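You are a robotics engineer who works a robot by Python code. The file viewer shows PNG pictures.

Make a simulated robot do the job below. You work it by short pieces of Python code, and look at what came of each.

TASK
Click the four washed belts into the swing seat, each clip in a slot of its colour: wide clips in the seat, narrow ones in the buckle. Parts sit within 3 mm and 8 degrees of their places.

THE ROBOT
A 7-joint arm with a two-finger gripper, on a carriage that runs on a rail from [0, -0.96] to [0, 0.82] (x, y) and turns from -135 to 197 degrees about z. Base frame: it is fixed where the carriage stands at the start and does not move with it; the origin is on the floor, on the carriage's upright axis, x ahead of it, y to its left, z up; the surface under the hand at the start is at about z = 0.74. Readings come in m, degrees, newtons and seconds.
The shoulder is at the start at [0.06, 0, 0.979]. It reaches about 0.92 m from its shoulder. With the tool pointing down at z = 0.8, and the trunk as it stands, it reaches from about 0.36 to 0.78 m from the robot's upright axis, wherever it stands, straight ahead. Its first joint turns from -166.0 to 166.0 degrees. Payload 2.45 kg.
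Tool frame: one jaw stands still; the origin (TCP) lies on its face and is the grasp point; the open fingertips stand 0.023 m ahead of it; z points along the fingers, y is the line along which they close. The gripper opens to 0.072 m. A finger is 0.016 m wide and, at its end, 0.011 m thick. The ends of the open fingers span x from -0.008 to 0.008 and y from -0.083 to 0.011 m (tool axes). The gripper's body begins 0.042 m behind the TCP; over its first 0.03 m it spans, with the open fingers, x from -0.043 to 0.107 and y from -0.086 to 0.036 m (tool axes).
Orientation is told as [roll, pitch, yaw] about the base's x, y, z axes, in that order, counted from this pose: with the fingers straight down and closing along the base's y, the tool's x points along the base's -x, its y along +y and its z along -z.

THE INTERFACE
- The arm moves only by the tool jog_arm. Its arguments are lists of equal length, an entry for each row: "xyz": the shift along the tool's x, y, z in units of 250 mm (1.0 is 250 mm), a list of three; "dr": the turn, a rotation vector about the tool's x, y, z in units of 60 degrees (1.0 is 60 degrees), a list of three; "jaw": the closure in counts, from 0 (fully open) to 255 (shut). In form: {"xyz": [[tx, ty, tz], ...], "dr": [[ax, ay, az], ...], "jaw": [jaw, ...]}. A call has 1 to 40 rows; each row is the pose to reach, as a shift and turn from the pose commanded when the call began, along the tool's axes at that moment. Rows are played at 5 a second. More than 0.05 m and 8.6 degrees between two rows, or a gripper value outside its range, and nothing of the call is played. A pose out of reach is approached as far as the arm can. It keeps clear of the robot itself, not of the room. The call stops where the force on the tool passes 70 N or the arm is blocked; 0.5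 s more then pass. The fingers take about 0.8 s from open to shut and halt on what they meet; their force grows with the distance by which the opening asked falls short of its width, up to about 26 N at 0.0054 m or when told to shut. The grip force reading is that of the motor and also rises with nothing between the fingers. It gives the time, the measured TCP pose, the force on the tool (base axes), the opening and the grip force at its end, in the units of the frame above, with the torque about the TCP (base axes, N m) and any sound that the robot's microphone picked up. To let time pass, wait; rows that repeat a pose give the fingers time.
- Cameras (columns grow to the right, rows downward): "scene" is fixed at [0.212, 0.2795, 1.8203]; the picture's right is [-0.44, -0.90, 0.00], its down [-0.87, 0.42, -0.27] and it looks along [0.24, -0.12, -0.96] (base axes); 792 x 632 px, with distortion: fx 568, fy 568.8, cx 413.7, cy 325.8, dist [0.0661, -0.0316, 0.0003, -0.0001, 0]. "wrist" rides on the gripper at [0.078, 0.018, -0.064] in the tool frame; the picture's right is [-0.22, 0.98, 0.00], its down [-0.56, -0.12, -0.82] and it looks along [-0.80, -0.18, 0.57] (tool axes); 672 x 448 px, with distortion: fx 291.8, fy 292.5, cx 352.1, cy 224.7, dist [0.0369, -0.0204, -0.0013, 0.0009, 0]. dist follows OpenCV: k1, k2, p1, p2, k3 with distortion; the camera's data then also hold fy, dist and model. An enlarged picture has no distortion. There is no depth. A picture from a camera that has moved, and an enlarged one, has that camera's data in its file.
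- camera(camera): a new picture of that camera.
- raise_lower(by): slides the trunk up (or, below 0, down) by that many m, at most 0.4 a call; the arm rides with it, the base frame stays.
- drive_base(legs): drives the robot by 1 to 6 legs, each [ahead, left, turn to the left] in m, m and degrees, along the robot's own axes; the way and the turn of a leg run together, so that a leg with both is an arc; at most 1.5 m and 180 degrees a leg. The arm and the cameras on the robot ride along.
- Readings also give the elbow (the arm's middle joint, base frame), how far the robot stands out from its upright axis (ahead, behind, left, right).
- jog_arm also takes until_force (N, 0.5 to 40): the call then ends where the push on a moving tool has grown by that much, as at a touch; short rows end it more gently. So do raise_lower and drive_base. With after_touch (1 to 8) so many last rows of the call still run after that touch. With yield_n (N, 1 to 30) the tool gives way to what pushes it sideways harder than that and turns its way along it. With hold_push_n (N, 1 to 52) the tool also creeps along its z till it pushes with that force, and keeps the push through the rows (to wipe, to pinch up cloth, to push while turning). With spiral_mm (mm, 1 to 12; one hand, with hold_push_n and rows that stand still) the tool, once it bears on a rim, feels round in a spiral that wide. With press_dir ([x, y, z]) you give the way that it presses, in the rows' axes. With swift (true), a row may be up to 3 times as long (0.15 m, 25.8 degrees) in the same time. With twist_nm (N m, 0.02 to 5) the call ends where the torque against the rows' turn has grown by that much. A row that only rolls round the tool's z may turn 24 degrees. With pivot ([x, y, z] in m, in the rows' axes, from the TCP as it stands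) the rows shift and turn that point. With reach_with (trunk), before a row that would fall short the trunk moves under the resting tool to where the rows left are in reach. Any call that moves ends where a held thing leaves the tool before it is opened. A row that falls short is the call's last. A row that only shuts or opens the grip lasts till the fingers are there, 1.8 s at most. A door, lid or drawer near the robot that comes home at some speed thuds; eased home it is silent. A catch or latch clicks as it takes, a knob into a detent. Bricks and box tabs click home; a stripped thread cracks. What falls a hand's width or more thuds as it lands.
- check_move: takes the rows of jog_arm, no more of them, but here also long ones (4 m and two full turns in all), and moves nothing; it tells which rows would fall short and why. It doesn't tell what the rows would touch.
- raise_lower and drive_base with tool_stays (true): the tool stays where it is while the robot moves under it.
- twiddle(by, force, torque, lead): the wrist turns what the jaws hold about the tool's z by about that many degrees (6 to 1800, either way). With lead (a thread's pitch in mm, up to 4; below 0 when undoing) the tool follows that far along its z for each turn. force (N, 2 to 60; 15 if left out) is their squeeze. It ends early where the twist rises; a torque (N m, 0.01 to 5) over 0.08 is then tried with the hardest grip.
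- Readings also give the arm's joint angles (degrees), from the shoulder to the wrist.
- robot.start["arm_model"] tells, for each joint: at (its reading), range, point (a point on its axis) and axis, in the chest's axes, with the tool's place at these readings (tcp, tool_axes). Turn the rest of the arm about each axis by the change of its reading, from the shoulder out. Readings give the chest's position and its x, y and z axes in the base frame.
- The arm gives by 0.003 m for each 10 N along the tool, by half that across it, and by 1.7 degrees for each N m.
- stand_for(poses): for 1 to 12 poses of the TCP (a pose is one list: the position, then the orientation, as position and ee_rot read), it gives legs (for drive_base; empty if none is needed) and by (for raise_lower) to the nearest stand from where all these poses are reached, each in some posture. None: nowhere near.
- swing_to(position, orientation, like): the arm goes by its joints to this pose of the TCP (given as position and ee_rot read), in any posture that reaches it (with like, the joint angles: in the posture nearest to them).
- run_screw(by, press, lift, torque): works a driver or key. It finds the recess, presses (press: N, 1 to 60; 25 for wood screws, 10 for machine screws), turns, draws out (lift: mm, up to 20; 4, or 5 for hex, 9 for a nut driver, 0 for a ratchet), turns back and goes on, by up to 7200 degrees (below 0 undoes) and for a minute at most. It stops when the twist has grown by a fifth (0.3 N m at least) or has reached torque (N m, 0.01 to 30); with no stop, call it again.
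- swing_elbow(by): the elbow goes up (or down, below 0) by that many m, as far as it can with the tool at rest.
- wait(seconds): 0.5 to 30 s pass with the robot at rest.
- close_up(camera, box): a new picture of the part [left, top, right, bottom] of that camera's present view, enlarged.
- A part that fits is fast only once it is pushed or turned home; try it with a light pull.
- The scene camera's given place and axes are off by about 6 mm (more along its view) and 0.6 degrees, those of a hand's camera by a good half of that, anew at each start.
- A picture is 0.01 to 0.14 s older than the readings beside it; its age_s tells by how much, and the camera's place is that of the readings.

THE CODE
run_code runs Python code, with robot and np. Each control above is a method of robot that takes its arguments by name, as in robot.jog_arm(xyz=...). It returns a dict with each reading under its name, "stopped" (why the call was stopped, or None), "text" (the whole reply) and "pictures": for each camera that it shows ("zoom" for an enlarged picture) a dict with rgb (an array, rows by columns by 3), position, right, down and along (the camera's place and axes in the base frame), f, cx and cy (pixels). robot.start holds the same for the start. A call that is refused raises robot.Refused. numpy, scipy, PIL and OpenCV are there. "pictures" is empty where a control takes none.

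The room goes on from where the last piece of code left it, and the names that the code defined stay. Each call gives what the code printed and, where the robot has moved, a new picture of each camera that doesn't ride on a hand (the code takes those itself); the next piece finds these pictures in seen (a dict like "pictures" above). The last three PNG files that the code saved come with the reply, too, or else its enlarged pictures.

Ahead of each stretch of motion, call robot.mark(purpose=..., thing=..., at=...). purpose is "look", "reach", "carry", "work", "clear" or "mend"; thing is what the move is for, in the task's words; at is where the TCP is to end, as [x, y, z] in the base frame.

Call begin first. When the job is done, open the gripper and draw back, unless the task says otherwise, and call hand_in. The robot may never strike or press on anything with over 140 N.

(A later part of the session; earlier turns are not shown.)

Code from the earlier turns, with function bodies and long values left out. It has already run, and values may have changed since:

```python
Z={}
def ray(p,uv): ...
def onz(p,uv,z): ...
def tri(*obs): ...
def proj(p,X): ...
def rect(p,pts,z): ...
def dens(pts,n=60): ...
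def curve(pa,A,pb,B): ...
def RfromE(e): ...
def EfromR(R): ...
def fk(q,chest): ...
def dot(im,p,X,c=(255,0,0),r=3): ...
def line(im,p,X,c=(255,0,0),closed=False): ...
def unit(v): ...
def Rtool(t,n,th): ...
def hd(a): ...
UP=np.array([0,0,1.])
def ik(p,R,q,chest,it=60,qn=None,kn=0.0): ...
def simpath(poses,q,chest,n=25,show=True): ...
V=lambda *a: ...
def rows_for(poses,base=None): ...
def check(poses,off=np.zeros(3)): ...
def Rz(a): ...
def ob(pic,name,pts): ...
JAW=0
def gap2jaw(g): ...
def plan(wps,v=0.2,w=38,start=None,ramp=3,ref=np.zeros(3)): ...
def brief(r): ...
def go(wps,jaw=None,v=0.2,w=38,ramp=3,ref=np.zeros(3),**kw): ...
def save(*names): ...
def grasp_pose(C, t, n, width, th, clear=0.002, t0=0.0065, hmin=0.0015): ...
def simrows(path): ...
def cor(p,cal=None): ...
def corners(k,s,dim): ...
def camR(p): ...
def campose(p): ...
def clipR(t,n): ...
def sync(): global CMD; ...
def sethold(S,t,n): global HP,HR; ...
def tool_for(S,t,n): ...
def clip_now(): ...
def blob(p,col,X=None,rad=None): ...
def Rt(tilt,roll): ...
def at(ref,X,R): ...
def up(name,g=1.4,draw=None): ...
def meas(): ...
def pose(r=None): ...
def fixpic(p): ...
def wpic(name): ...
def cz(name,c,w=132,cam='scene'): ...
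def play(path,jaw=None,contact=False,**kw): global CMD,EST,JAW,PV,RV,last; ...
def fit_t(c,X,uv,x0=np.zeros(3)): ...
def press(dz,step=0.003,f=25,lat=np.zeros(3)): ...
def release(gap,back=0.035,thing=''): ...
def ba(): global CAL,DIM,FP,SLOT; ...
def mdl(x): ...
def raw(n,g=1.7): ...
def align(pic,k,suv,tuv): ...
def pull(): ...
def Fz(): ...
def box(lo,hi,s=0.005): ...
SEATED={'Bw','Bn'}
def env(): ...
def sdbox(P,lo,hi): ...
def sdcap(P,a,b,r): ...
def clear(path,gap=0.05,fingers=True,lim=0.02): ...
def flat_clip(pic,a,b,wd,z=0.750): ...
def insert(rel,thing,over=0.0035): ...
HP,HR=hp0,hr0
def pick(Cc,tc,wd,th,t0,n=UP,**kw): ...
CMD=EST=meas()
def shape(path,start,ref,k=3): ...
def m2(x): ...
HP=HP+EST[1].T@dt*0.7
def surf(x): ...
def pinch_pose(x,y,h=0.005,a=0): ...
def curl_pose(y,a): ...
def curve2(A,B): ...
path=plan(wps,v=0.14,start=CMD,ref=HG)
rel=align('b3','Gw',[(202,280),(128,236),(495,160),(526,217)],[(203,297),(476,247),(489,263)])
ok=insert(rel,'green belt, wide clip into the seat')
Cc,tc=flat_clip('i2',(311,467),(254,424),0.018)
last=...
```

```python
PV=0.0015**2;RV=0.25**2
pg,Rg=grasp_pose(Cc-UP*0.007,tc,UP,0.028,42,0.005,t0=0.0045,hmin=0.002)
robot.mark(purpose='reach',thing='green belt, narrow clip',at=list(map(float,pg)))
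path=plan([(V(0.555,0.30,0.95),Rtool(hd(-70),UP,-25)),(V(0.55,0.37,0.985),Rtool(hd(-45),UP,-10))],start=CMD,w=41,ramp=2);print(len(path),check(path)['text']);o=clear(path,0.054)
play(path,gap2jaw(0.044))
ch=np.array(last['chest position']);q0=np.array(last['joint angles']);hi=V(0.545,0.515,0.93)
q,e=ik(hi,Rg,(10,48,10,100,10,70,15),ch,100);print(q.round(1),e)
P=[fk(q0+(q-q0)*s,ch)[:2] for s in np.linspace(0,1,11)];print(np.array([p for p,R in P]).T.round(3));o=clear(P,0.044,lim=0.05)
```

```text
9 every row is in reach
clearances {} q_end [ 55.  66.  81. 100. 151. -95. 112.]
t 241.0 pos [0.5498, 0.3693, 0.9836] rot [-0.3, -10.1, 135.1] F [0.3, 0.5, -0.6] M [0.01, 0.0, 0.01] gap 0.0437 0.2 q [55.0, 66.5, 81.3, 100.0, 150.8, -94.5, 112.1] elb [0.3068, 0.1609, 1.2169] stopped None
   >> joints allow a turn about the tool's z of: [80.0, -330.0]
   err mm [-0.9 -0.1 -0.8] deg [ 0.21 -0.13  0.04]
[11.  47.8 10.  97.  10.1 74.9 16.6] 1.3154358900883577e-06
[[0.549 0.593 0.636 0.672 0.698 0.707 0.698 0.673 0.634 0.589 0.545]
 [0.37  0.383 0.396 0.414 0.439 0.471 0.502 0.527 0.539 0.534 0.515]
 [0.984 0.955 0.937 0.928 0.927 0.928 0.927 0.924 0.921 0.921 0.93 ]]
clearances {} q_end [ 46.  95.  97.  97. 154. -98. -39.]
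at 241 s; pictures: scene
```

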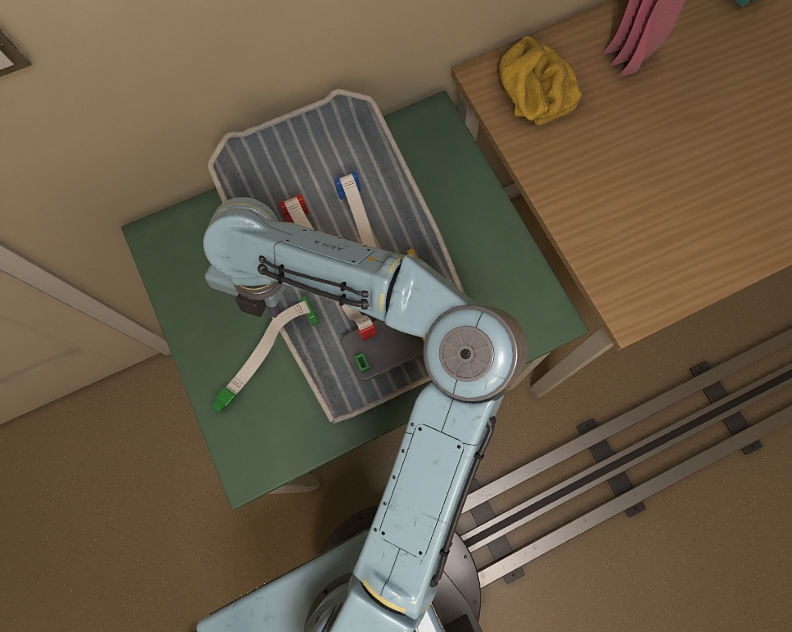

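```python
last=robot.swing_to(position=list(map(float,hi)),orientation=list(map(float,EfromR(Rg))),like=list(map(float,q)));brief(last)
CMD=EST=meas();PV=0.0008**2;RV=0.12**2
path=plan([(pg+V(0,0,0.035)-tc*0.008,Rg)],start=CMD,v=0.16,ramp=2);print(check(path)['text']);o=clear(path,0.044,lim=0.03)
if not last['stopped'] and last['elbow'][2]>1.15 and (not o or min(v[0] for v in o.values())>0.01):
    play(path)
    cz('y3',Cc+tc*0.008,170,'wrist');raw('y3',1.5)
```

```text
t 246.7 pos [0.5456, 0.5154, 0.9305] rot [0.5, 42.0, -61.1] F [0.6, 0.2, 0.0] M [0.0, 0.01, 0.0] gap 0.0437 0.0 q [11.1, 47.6, 10.1, 97.1, 10.3, 74.7, 16.4] elb [0.3807, 0.3934, 1.3056] stopped None
every row is in reach
clearances {} q_end [10. 62. 10. 96. 17. 61. 14.]
t 248.6 pos [0.5366, 0.527, 0.7997] rot [-0.5, 42.2, -61.7] F [0.8, 0.4, 0.0] M [-0.02, 0.02, -0.02] gap 0.0437 0.1 q [9.8, 62.3, 9.8, 95.3, 16.8, 61.7, 13.9] elb [0.4336, 0.3915, 1.2116] stopped None
   >> joints allow a turn about the tool's z of: [240.0, -250.0]
   err mm [-1.7 -0.8  0.6] deg [0.02 0.44 0.02]
at 249 s; pictures: scene, y3r.png
```

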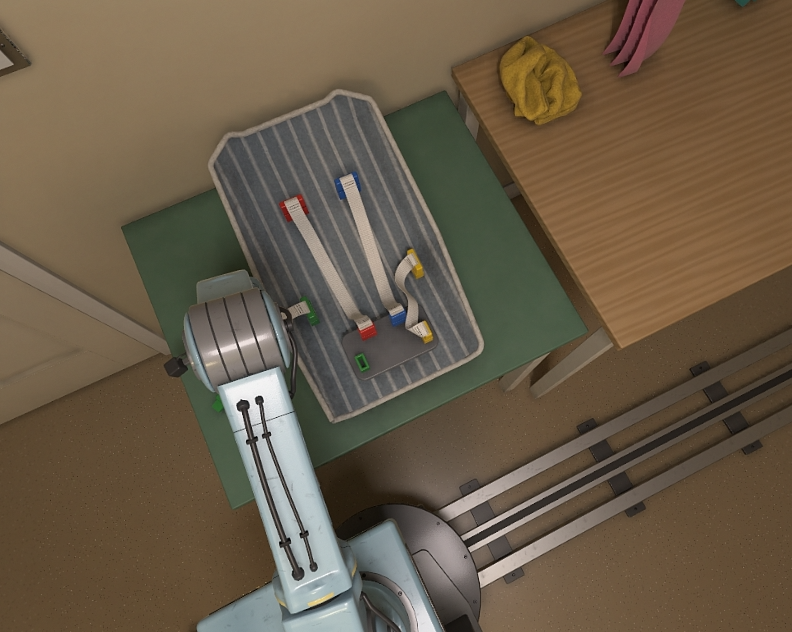

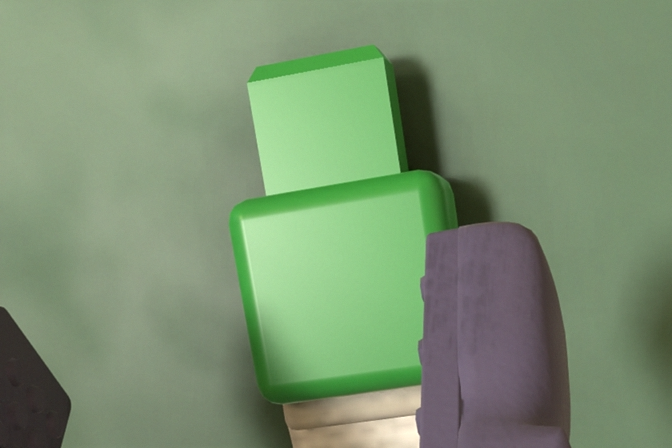

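```python
C0=Cc.copy();t0=tc.copy()
Cc,tc=flat_clip('y3',(247,82),(384,57),0.018)
print(C0,t0,Cc,tc)
```

```text
width 0.01801266681077452 z by size 0.7501063370744789 centre [0.5134 0.5352 0.747 ] heading 117.8386104161987
[0.512  0.5356 0.747 ] [-0.4795  0.8776  0.    ] [0.5134 0.5352 0.747 ] [-0.467   0.8843  0.    ]
at 249 s; pictures: none, as the robot has not moved
```

```python
pick(Cc,tc,0.028,42,0.0045)
```

```text
t 250.0 pos [0.5324, 0.5322, 0.7628] rot [-0.2, 41.9, -61.9] F [0.2, 1.1, 0.0] M [0.01, 0.0, -0.01] gap 0.0437 0.1 q [9.5, 66.2, 10.1, 94.8, 19.4, 57.2, 13.2] elb [0.4432, 0.3892, 1.1889] stopped None
   >> joints allow a turn about the tool's z of: [240.0, -250.0]
   err mm [-1.5 -0.3 -1.7] deg [-0.16  0.06  0.36]
t 250.9 pos [0.5321, 0.5322, 0.763] rot [-0.1, 41.8, -62.3] F [-1.0, -0.9, 0.2] M [0.0, 0.02, 0.01] gap 0.028 26.1 q [9.6, 66.2, 10.1, 95.1, 19.8, 56.9, 13.3] elb [0.4432, 0.3892, 1.1889] stopped None
   >> mean force: [0.0, -0.01, 0.16]
   >> joints allow a turn about the tool's z of: [240.0, -250.0]
   err mm [-0.7 -0.2 -0.2] deg [-0.09 -0.04 -0.27]
at 251 s; pictures: scene, g2.png
```

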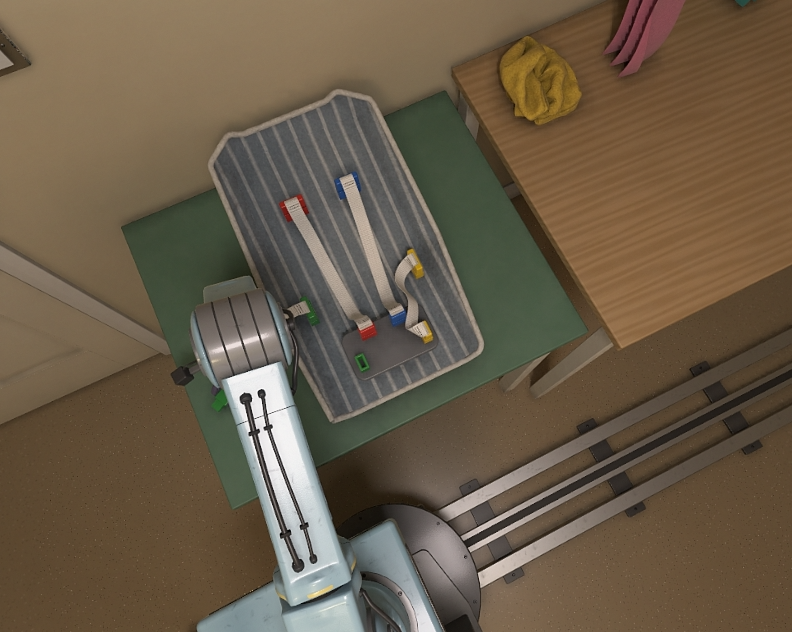

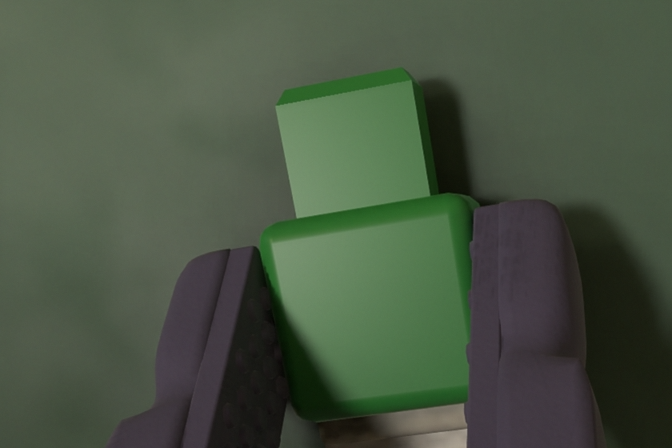

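```python
Cc,tc=flat_clip('g2',(276,105),(412,81),0.018)
sethold(Cc+tc*0.013,unit(np.cross(UP,EST[1][:,1])),UP);HP[1]=-0.014;HG=HP-HR[:,0]*0.030
print(HP,HR,unit(np.cross(UP,EST[1][:,1])))
sy=SLOT['Gn'];ya=np.degrees(sy[3])
wps=[at(HG,V(0.517,0.505,0.83),Rtool(hd(120),UP,25)), at(HG,V(0.48,0.43,0.925),Rtool(hd(125),UP,-10)), at(HG,V(0.44,0.322,0.925),Rtool(hd(125),UP,-42)), tool_for(sy[:3]+V(0,0,0.024),-UP,hd(115)), tool_for(sy[:3]+V(0,0,0.022),-UP,hd(90+ya))]
path=plan(wps,v=0.15,start=CMD,ref=HG)
print(len(path))
print(check(path)['text'][:600])
simrows(path)
clear(path,0.028)
for p,R in path:
    h=p+R@HG; s=p+R@HP+R@HR[:,0]*0.0145
    print(h.round(3),round(np.linalg.norm(h-V(0.581,0.325,0.824)),3),s.round(3))
cz('s1',V(0.52,0.36,0.8),260,'scene');save('s1')
```

```text
width 0.01783647456492429 z by size 0.7489454043189187 centre [0.5147 0.5353 0.747 ] heading 116.85549297931983
held [ 0.0061 -0.0137  0.0278] theta 41.90157205963758
[ 0.0061 -0.014   0.0278] [[ 0.7443 -0.0007  0.6679]
 [-0.     -1.     -0.0011]
 [ 0.6679  0.0008 -0.7443]] [-0.468   0.8837  0.    ]
21
every row is in reach
0 [0.532 0.533 0.768] [ 9. 65. 10. 96. 20. 57. 14.] 0.0 [0.44 0.39 1.19]
4 [0.52  0.517 0.858] [ -1.  47.   1. 108.  17.  45.  24.] 0.0 [0.38 0.46 1.31]
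8 [0.485 0.46  0.93 ] [-20.  32. -20. 124.   6.  25.  40.] 0.0 [0.3  0.52 1.38]
12 [0.447 0.371 0.922] [-39.  41. -47. 142.  10. -16.  57.] 0.0001 [0.3  0.61 1.35]
16 [0.446 0.298 0.889] [-39.  60. -53. 137.  25. -16.  64.] 0.0 [0.36 0.65 1.24]
20 [0.451 0.295 0.889] [-42.  66. -60. 128.  26.  12.  63.] 0.0001 [0.37 0.68 1.2 ]
clearances {('fing', 'table'): (0.0057, 0), ('fing', 'Rn'): (0.0174, 20)} q_end [-42.  66. -60. 128.  26.  12.  63.]
[0.523 0.52  0.752] 0.216 [0.502 0.559 0.751]
[0.522 0.519 0.766] 0.211 [0.501 0.558 0.764]
[0.521 0.515 0.79 ] 0.202 [0.5   0.554 0.784]
[0.518 0.509 0.818] 0.194 [0.497 0.546 0.807]
[0.515 0.5   0.845] 0.188 [0.494 0.535 0.829]
[0.509 0.488 0.87 ] 0.184 [0.488 0.521 0.85 ]
[0.501 0.473 0.894] 0.182 [0.481 0.504 0.869]
[0.492 0.456 0.913] 0.182 [0.474 0.484 0.883]
[0.483 0.438 0.924] 0.179 [0.467 0.462 0.89 ]
[0.475 0.418 0.925] 0.174 [0.46  0.438 0.888]
[0.465 0.397 0.925] 0.17 [0.453 0.413 0.885]
[0.455 0.375 0.925] 0.169 [0.447 0.387 0.883]
[0.446 0.349 0.925] 0.171 [0.441 0.356 0.881]
[0.44  0.32  0.925] 0.174 [0.437 0.324 0.881]
[0.438 0.295 0.912] 0.17 [0.437 0.297 0.867]
[0.437 0.279 0.898] 0.168 [0.437 0.279 0.853]
[0.437 0.279 0.897] 0.168 [0.438 0.278 0.852]
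[0.437 0.279 0.896] 0.167 [0.438 0.277 0.851]
[0.437 0.279 0.896] 0.167 [0.437 0.278 0.851]
[0.437 0.279 0.896] 0.167 [0.437 0.278 0.851]
[0.437 0.279 0.896] 0.167 [0.437 0.279 0.851]
at 251 s; pictures: scene, s1.png
```

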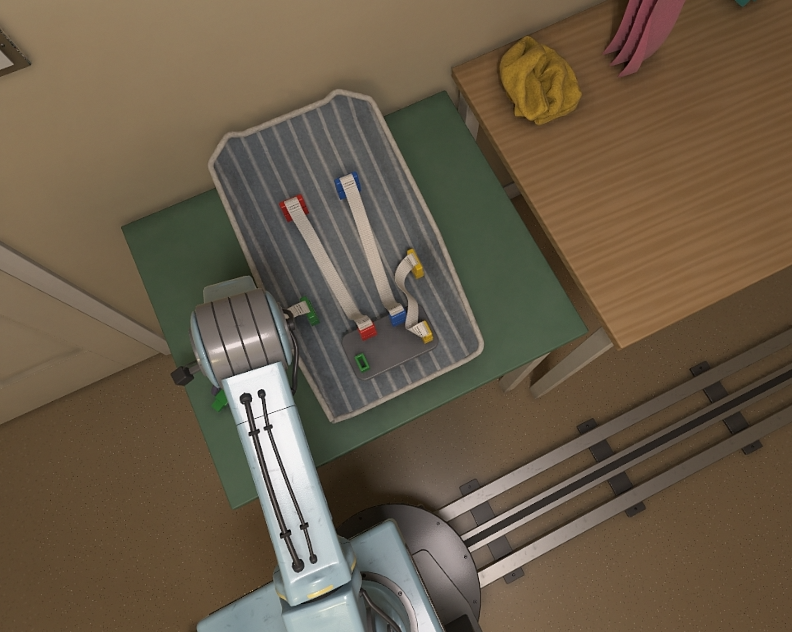

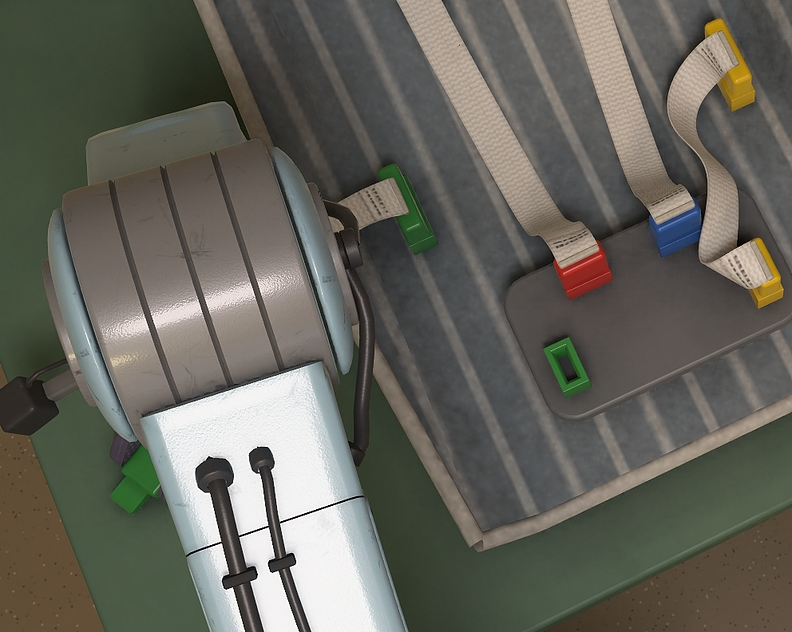

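```python
wps[3]=tool_for(sy[:3]+V(0,0.004,0.031),-UP,hd(115))
path=plan(wps,v=0.15,start=CMD,ref=HG)
txt=check(path)['text'];print(txt[:300]);simrows(path);clear(path,0.028)
if 'every row is in reach' in txt:
    robot.mark(purpose='carry',thing='green belt, narrow clip to the green slot of the buckle',at=list(map(float,path[-1][0])))
    play(path)
    wpic('i0');up('i0',1.2,draw='Gn');cz('b3',(305,100),170,'wrist');raw('b3',1.4)
```

```text
every row is in reach
0 [0.532 0.533 0.768] [ 9. 65. 10. 96. 20. 57. 14.] 0.0 [0.44 0.39 1.19]
4 [0.521 0.518 0.857] [ -1.  47.   1. 108.  18.  45.  24.] 0.0 [0.38 0.45 1.31]
8 [0.486 0.461 0.929] [-19.  32. -20. 124.   6.  26.  40.] 0.0 [0.3  0.52 1.38]
12 [0.448 0.375 0.922] [-39.  41. -46. 141.  10. -14.  57.] 0.0001 [0.3  0.61 1.35]
16 [0.446 0.3   0.893] [-40.  60. -54. 137.  25. -15.  64.] 0.0 [0.36 0.66 1.24]
20 [0.451 0.295 0.889] [-42.  66. -60. 128.  26.  12.  63.] 0.0 [0.37 0.68 1.2 ]
clearances {('fing', 'table'): (0.0056, 0), ('fing', 'Rn'): (0.0174, 20)} q_end [-42.  66. -60. 128.  26.  12.  63.]
t 255.6 pos [0.4533, 0.2936, 0.8892] rot [0.1, -48.3, -90.2] F [0.5, 0.4, -0.3] M [0.01, 0.01, 0.01] gap 0.028 25.5 q [-42.1, 66.9, -61.0, 127.9, 29.2, 11.8, 59.6] elb [0.3624, 0.6817, 1.2005] stopped None
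   >> joints allow a turn about the tool's z of: [170.0, -320.0]
   err mm [ 0.8 -0.5  0.9] deg [-0.26 -0.06  0.32]
at 256 s; pictures: scene, i0.png, b3r.png
```

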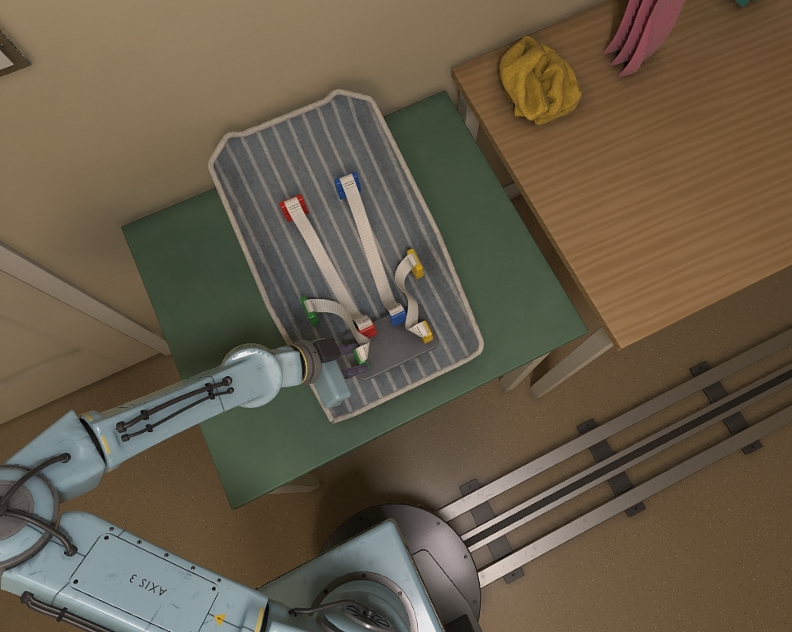

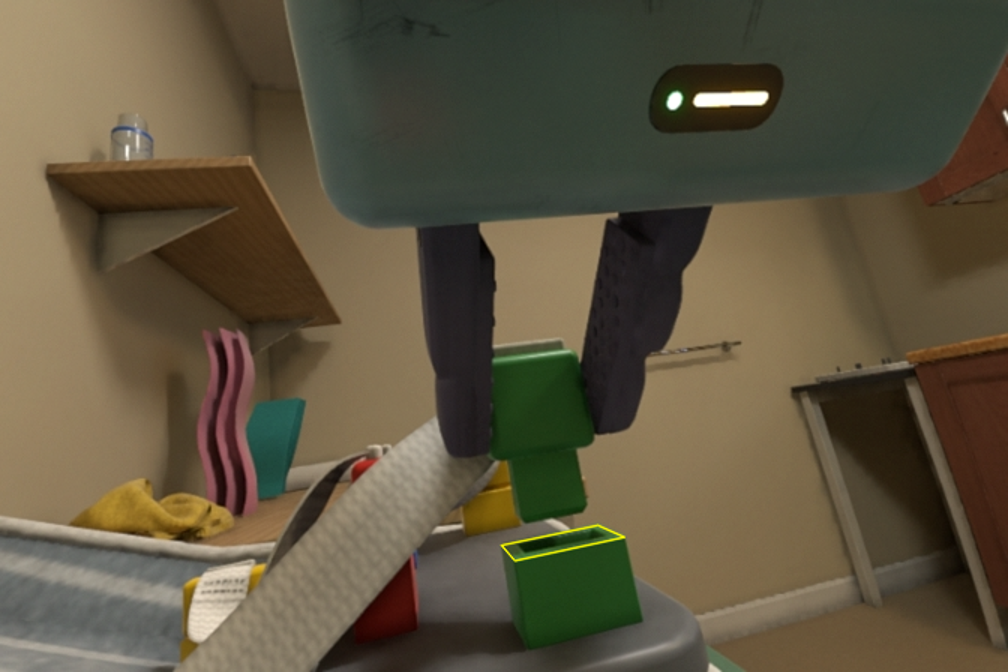

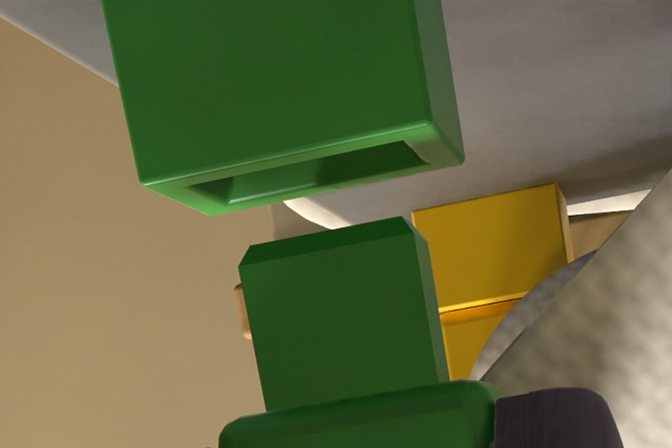

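```python
rel=align('b3','Gn',[(431,121),(466,163),(209,216),(140,184)],[(239,265),(414,231),(428,241)])
```

```text
slot shift [0.2407 0.3252 0.3923] 0.9 tongue shift [ 0.122  -1.4206 -0.4332] 0.3 
to go (picture) [ -0.3627   2.0865 -21.6834] to go (model) [ -0.4815   0.3408 -22.509 ]
at 256 s; pictures: none, as the robot has not moved
```

```python
rel[1]=0.0014
ok=insert(rel,'green belt, narrow clip into the buckle');print(ok)
cz('b4',(305,100),170,'wrist');raw('b4',1.4)
```

```text
t 257.5 pos [0.4522, 0.2956, 0.8672] rot [-0.2, -48.7, -90.1] F [-0.2, -1.5, 14.9] M [-0.14, 0.23, 0.01] gap 0.028 25.7 q [-41.2, 69.5, -58.6, 127.2, 31.0, 10.2, 61.0] elb [0.3727, 0.6772, 1.1828] stopped None
   >> mean force: [0.29, -0.56, 14.62]
   >> joints allow a turn about the tool's z of: [170.0, -330.0]
   >> heard: snap
   err mm [-0.1 -0.   3.8] deg [-0.5   0.17  0.17]
shoulder [0.4372 0.2789 0.845 ]
t 258.5 pos [0.4522, 0.2955, 0.8672] rot [-0.2, -48.5, -90.3] F [-0.8, -2.2, -2.9] M [-0.11, 0.11, 0.18] gap 0.028 25.9 q [-41.2, 69.2, -58.6, 127.2, 31.0, 10.4, 60.9] elb [0.3745, 0.6766, 1.1823] stopped None
   >> mean force: [-1.62, -2.89, -3.28]
   >> joints allow a turn about the tool's z of: [170.0, -330.0]
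   err mm [-0.1 -0.2 -2.5] deg [-0.26  0.12 -0.04]
shoulder [0.4371 0.2789 0.844 ]
t 259.3 pos [0.4522, 0.2954, 0.8673] rot [0.0, -48.4, -90.4] F [-2.0, -2.1, -6.6] M [-0.08, 0.06, 0.15] gap 0.028 26.5 q [-41.1, 69.1, -58.5, 127.2, 31.0, 10.4, 60.9] elb [0.3721, 0.6792, 1.1869] stopped None
   >> mean force: [-1.74, -1.49, -7.0]
   >> joints allow a turn about the tool's z of: [170.0, -330.0]
   err mm [-0.3 -0.1 -3.2] deg [-0.12  0.08 -0.07]
shoulder [0.437  0.279  0.8443]
True
at 259 s; pictures: scene, b4r.png
```

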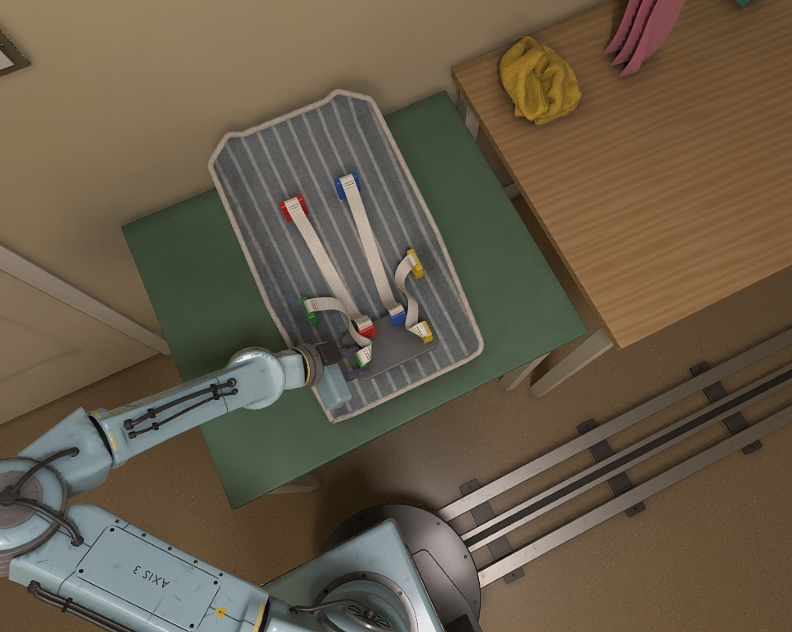

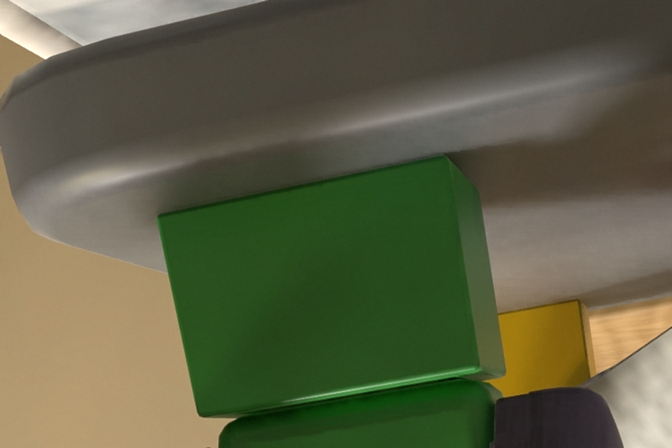

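```python
SEATED.add('Gn')
p,R=CMD;pn=EST[0];p1=pn+R[:,1]*0.003
p2=p1-R[:,2]*0.04+UP*0.01
p3=V(0.47,0.385,1.01)
path=[(pn,R),(pn,R),(p1,R)]+plan([(p2,R),(p3,R)],v=0.14,start=(p1,R),ramp=2)
jw=[JAW]+[gap2jaw(0.037) if np.linalg.norm(q-p1)<0.07 else 0 for q,_ in path[1:]]
txt=check(path)['text'];print(txt[:300],jw);simrows(path);clear(path[5:],0.037)
if 'every row is in reach' in txt:
    robot.mark(purpose='clear',thing='green belt, narrow clip',at=list(map(float,p3)))
    play(path,jw)
    cz('f1',V(0.6,0.215,0.83),250,'scene');save('f1')
    cz('f2',V(0.5,0.215,0.84),150,'scene');save('f2')
    wpic('i0');up('i0',1.2)
```

```text
every row is in reach [255, 124, 124, 124, 124, 124, 0, 0, 0, 0, 0, 0]
0 [0.451 0.296 0.867] [-41.  69. -58. 128.  31.  10.  61.] 0.0 [0.37 0.68 1.19]
4 [0.454 0.312 0.886] [-45.  68. -61. 128.  29.  14.  60.] 0.0 [0.36 0.7  1.19]
8 [0.461 0.364 0.967] [-57.  64. -74. 126.  19.  32.  58.] 0.0 [0.29 0.74 1.23]
11 [0.47  0.385 1.01 ] [-61.  63. -80. 123.  12.  41.  57.] 0.0001 [0.27 0.75 1.24]
clearances {} q_end [-62.  63. -80. 123.  12.  41.  56.]
t 262.3 pos [0.4709, 0.3849, 1.0103] rot [0.0, -48.3, -90.4] F [-0.5, -0.8, 0.8] M [0.0, 0.01, 0.0] gap 0.0718 0.1 q [-61.2, 61.9, -79.9, 122.5, 10.6, 41.2, 58.0] elb [0.2693, 0.7451, 1.2449] stopped None
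   >> joints allow a turn about the tool's z of: [190.0, -290.0]
   err mm [ 0.4  0.2 -0. ] deg [-0.07  0.05 -0.  ]
at 262 s; pictures: scene, f1.png, f2.png, i0.png
```

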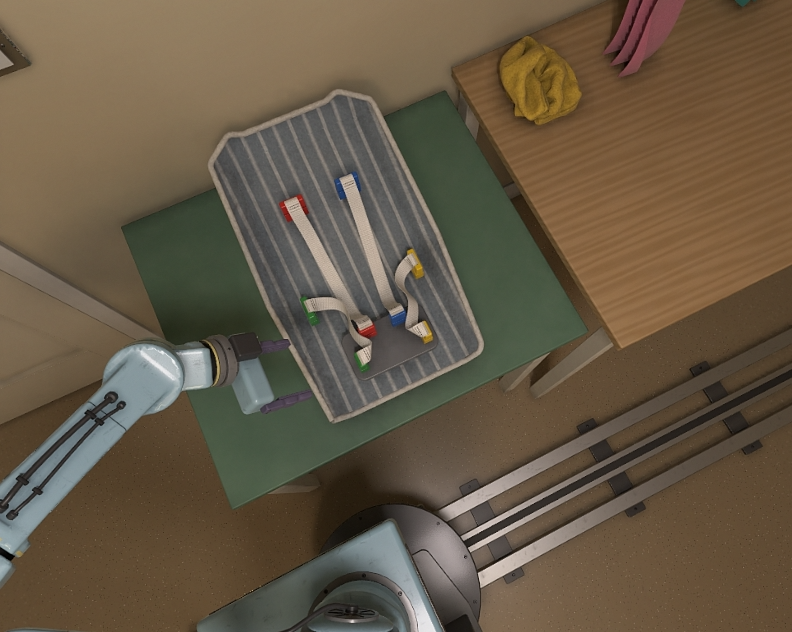

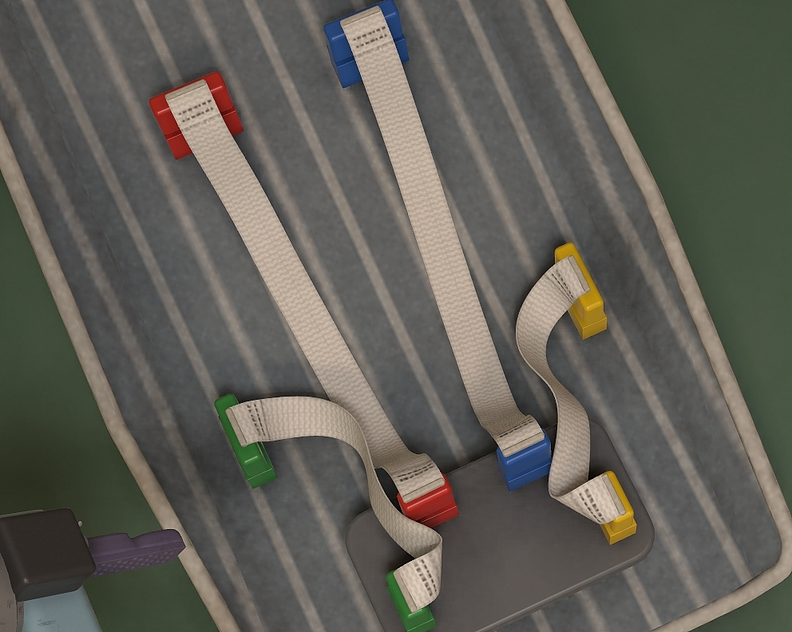

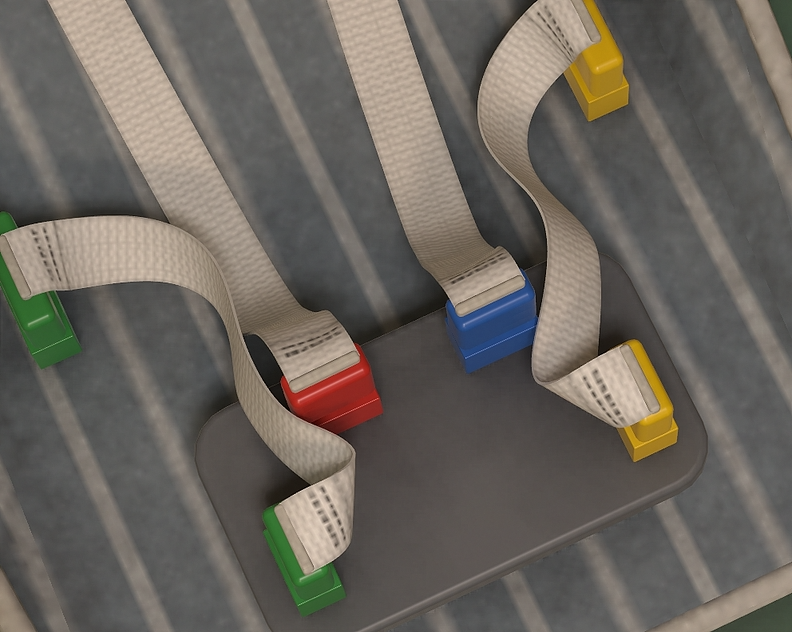

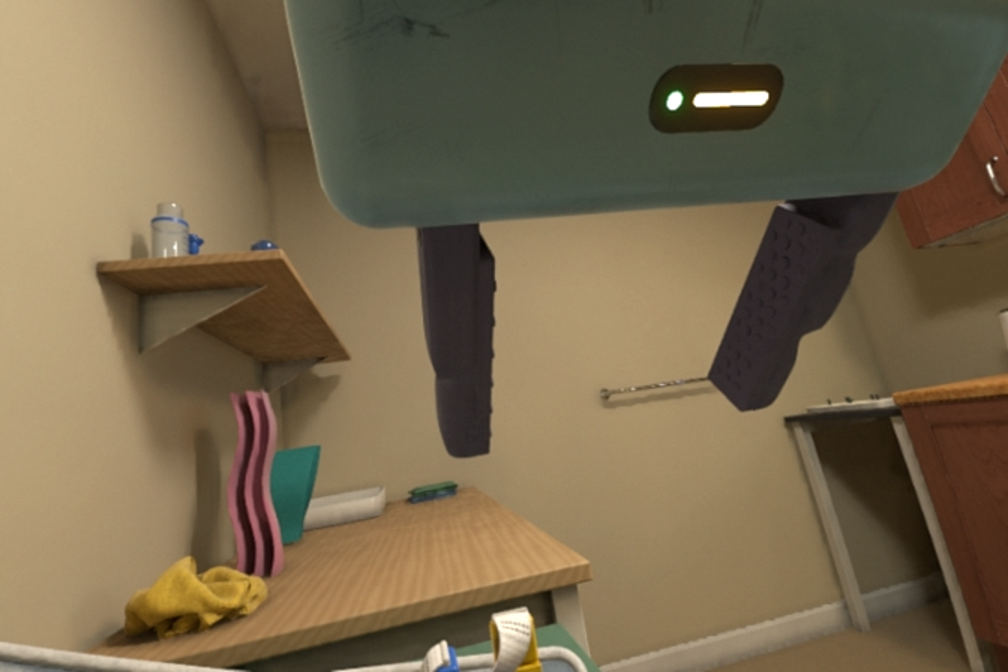

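```python
from PIL import Image
tiles=[]
for k in ['Rw','Bw','Gw','Yw','Rn','Bn','Gn','Yn']:
    cz('t',SLOT[k][:3]+V(0,0,0.005),60,'scene')
    tiles.append(np.array(Image.fromarray(np.asarray(Z['t']['rgb']).astype(np.uint8)).resize((396,316),Image.LANCZOS)))
Image.fromarray(np.vstack([np.hstack(tiles[:4]),np.hstack(tiles[4:])])).save('tiles.png')
a=np.asarray(robot.start['pictures']['scene']['rgb']).astype(np.uint8);b=np.asarray(robot.camera(camera='scene')['pictures']['scene']['rgb']).astype(np.uint8)
Image.fromarray(np.hstack([a,b])).save('cmp.png')
```

```text
at 262 s; pictures: tiles.png, cmp.png
```

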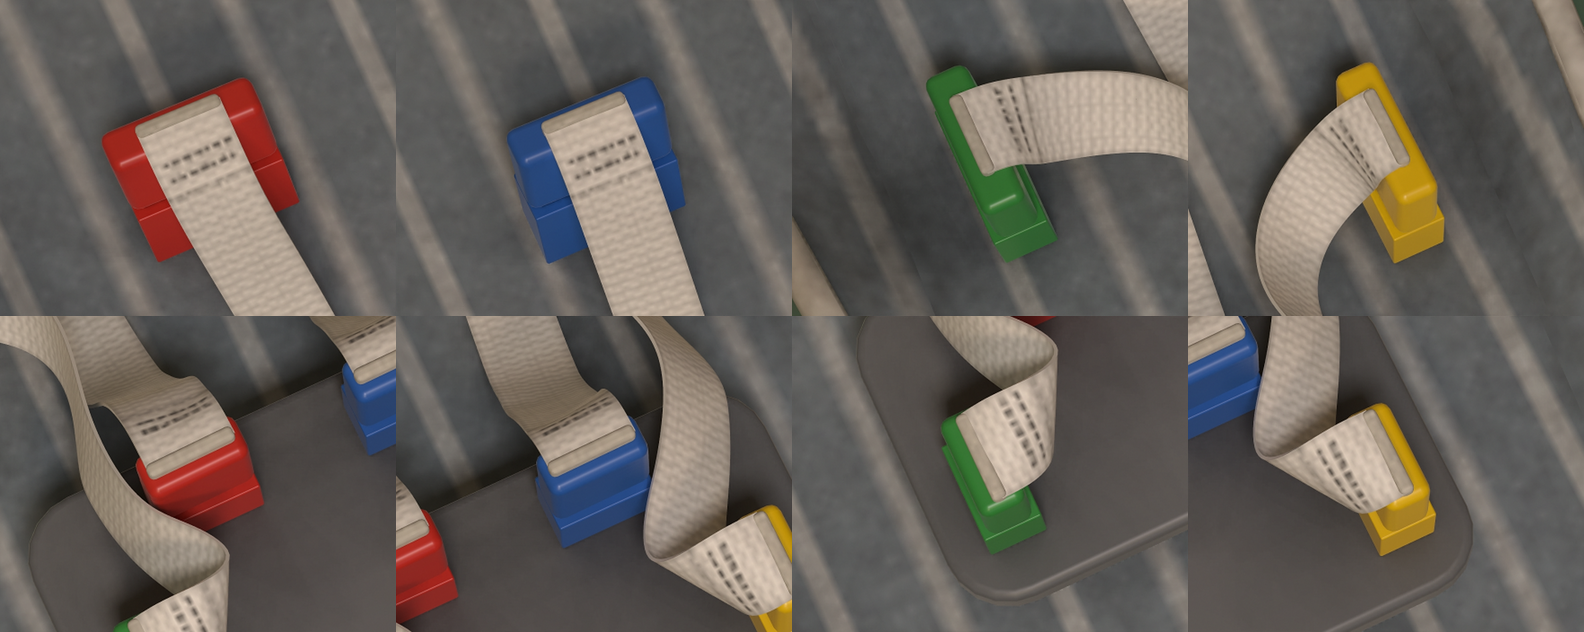

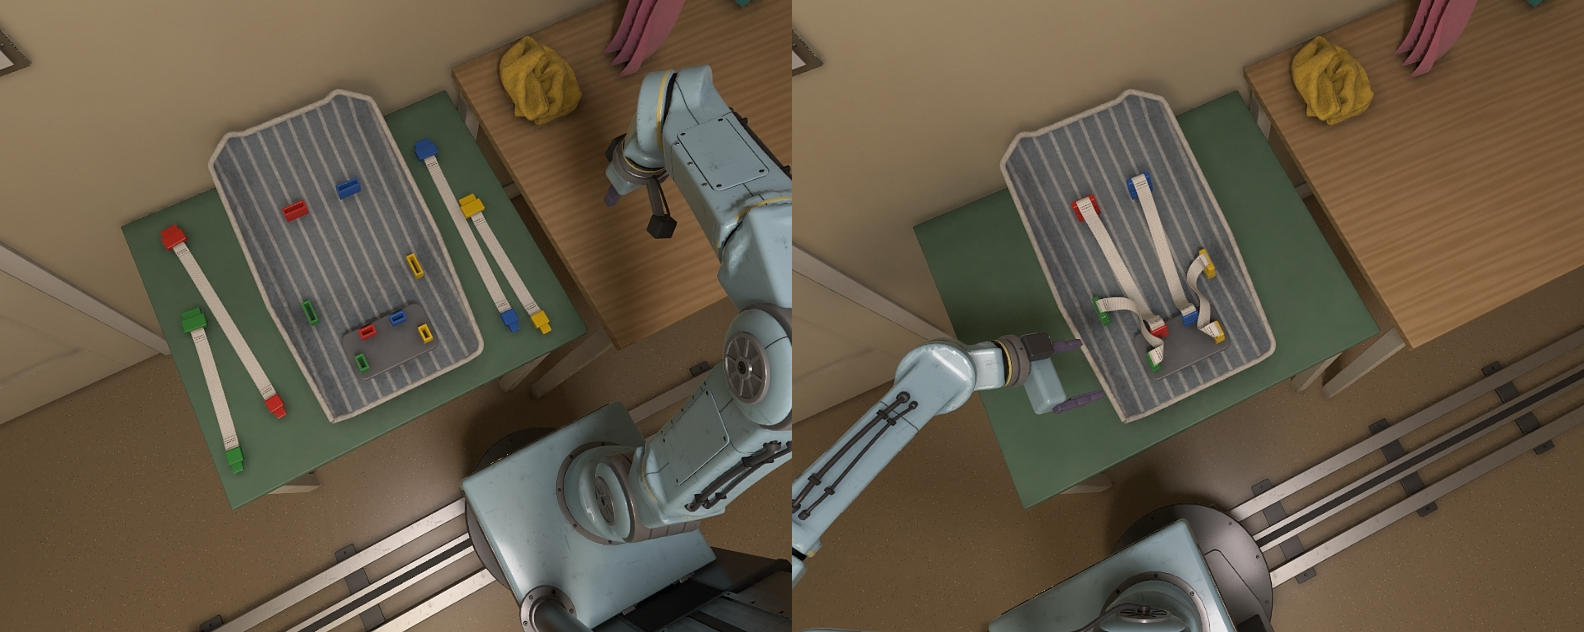

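Request:
hand_in()

```text
Handed in.
```

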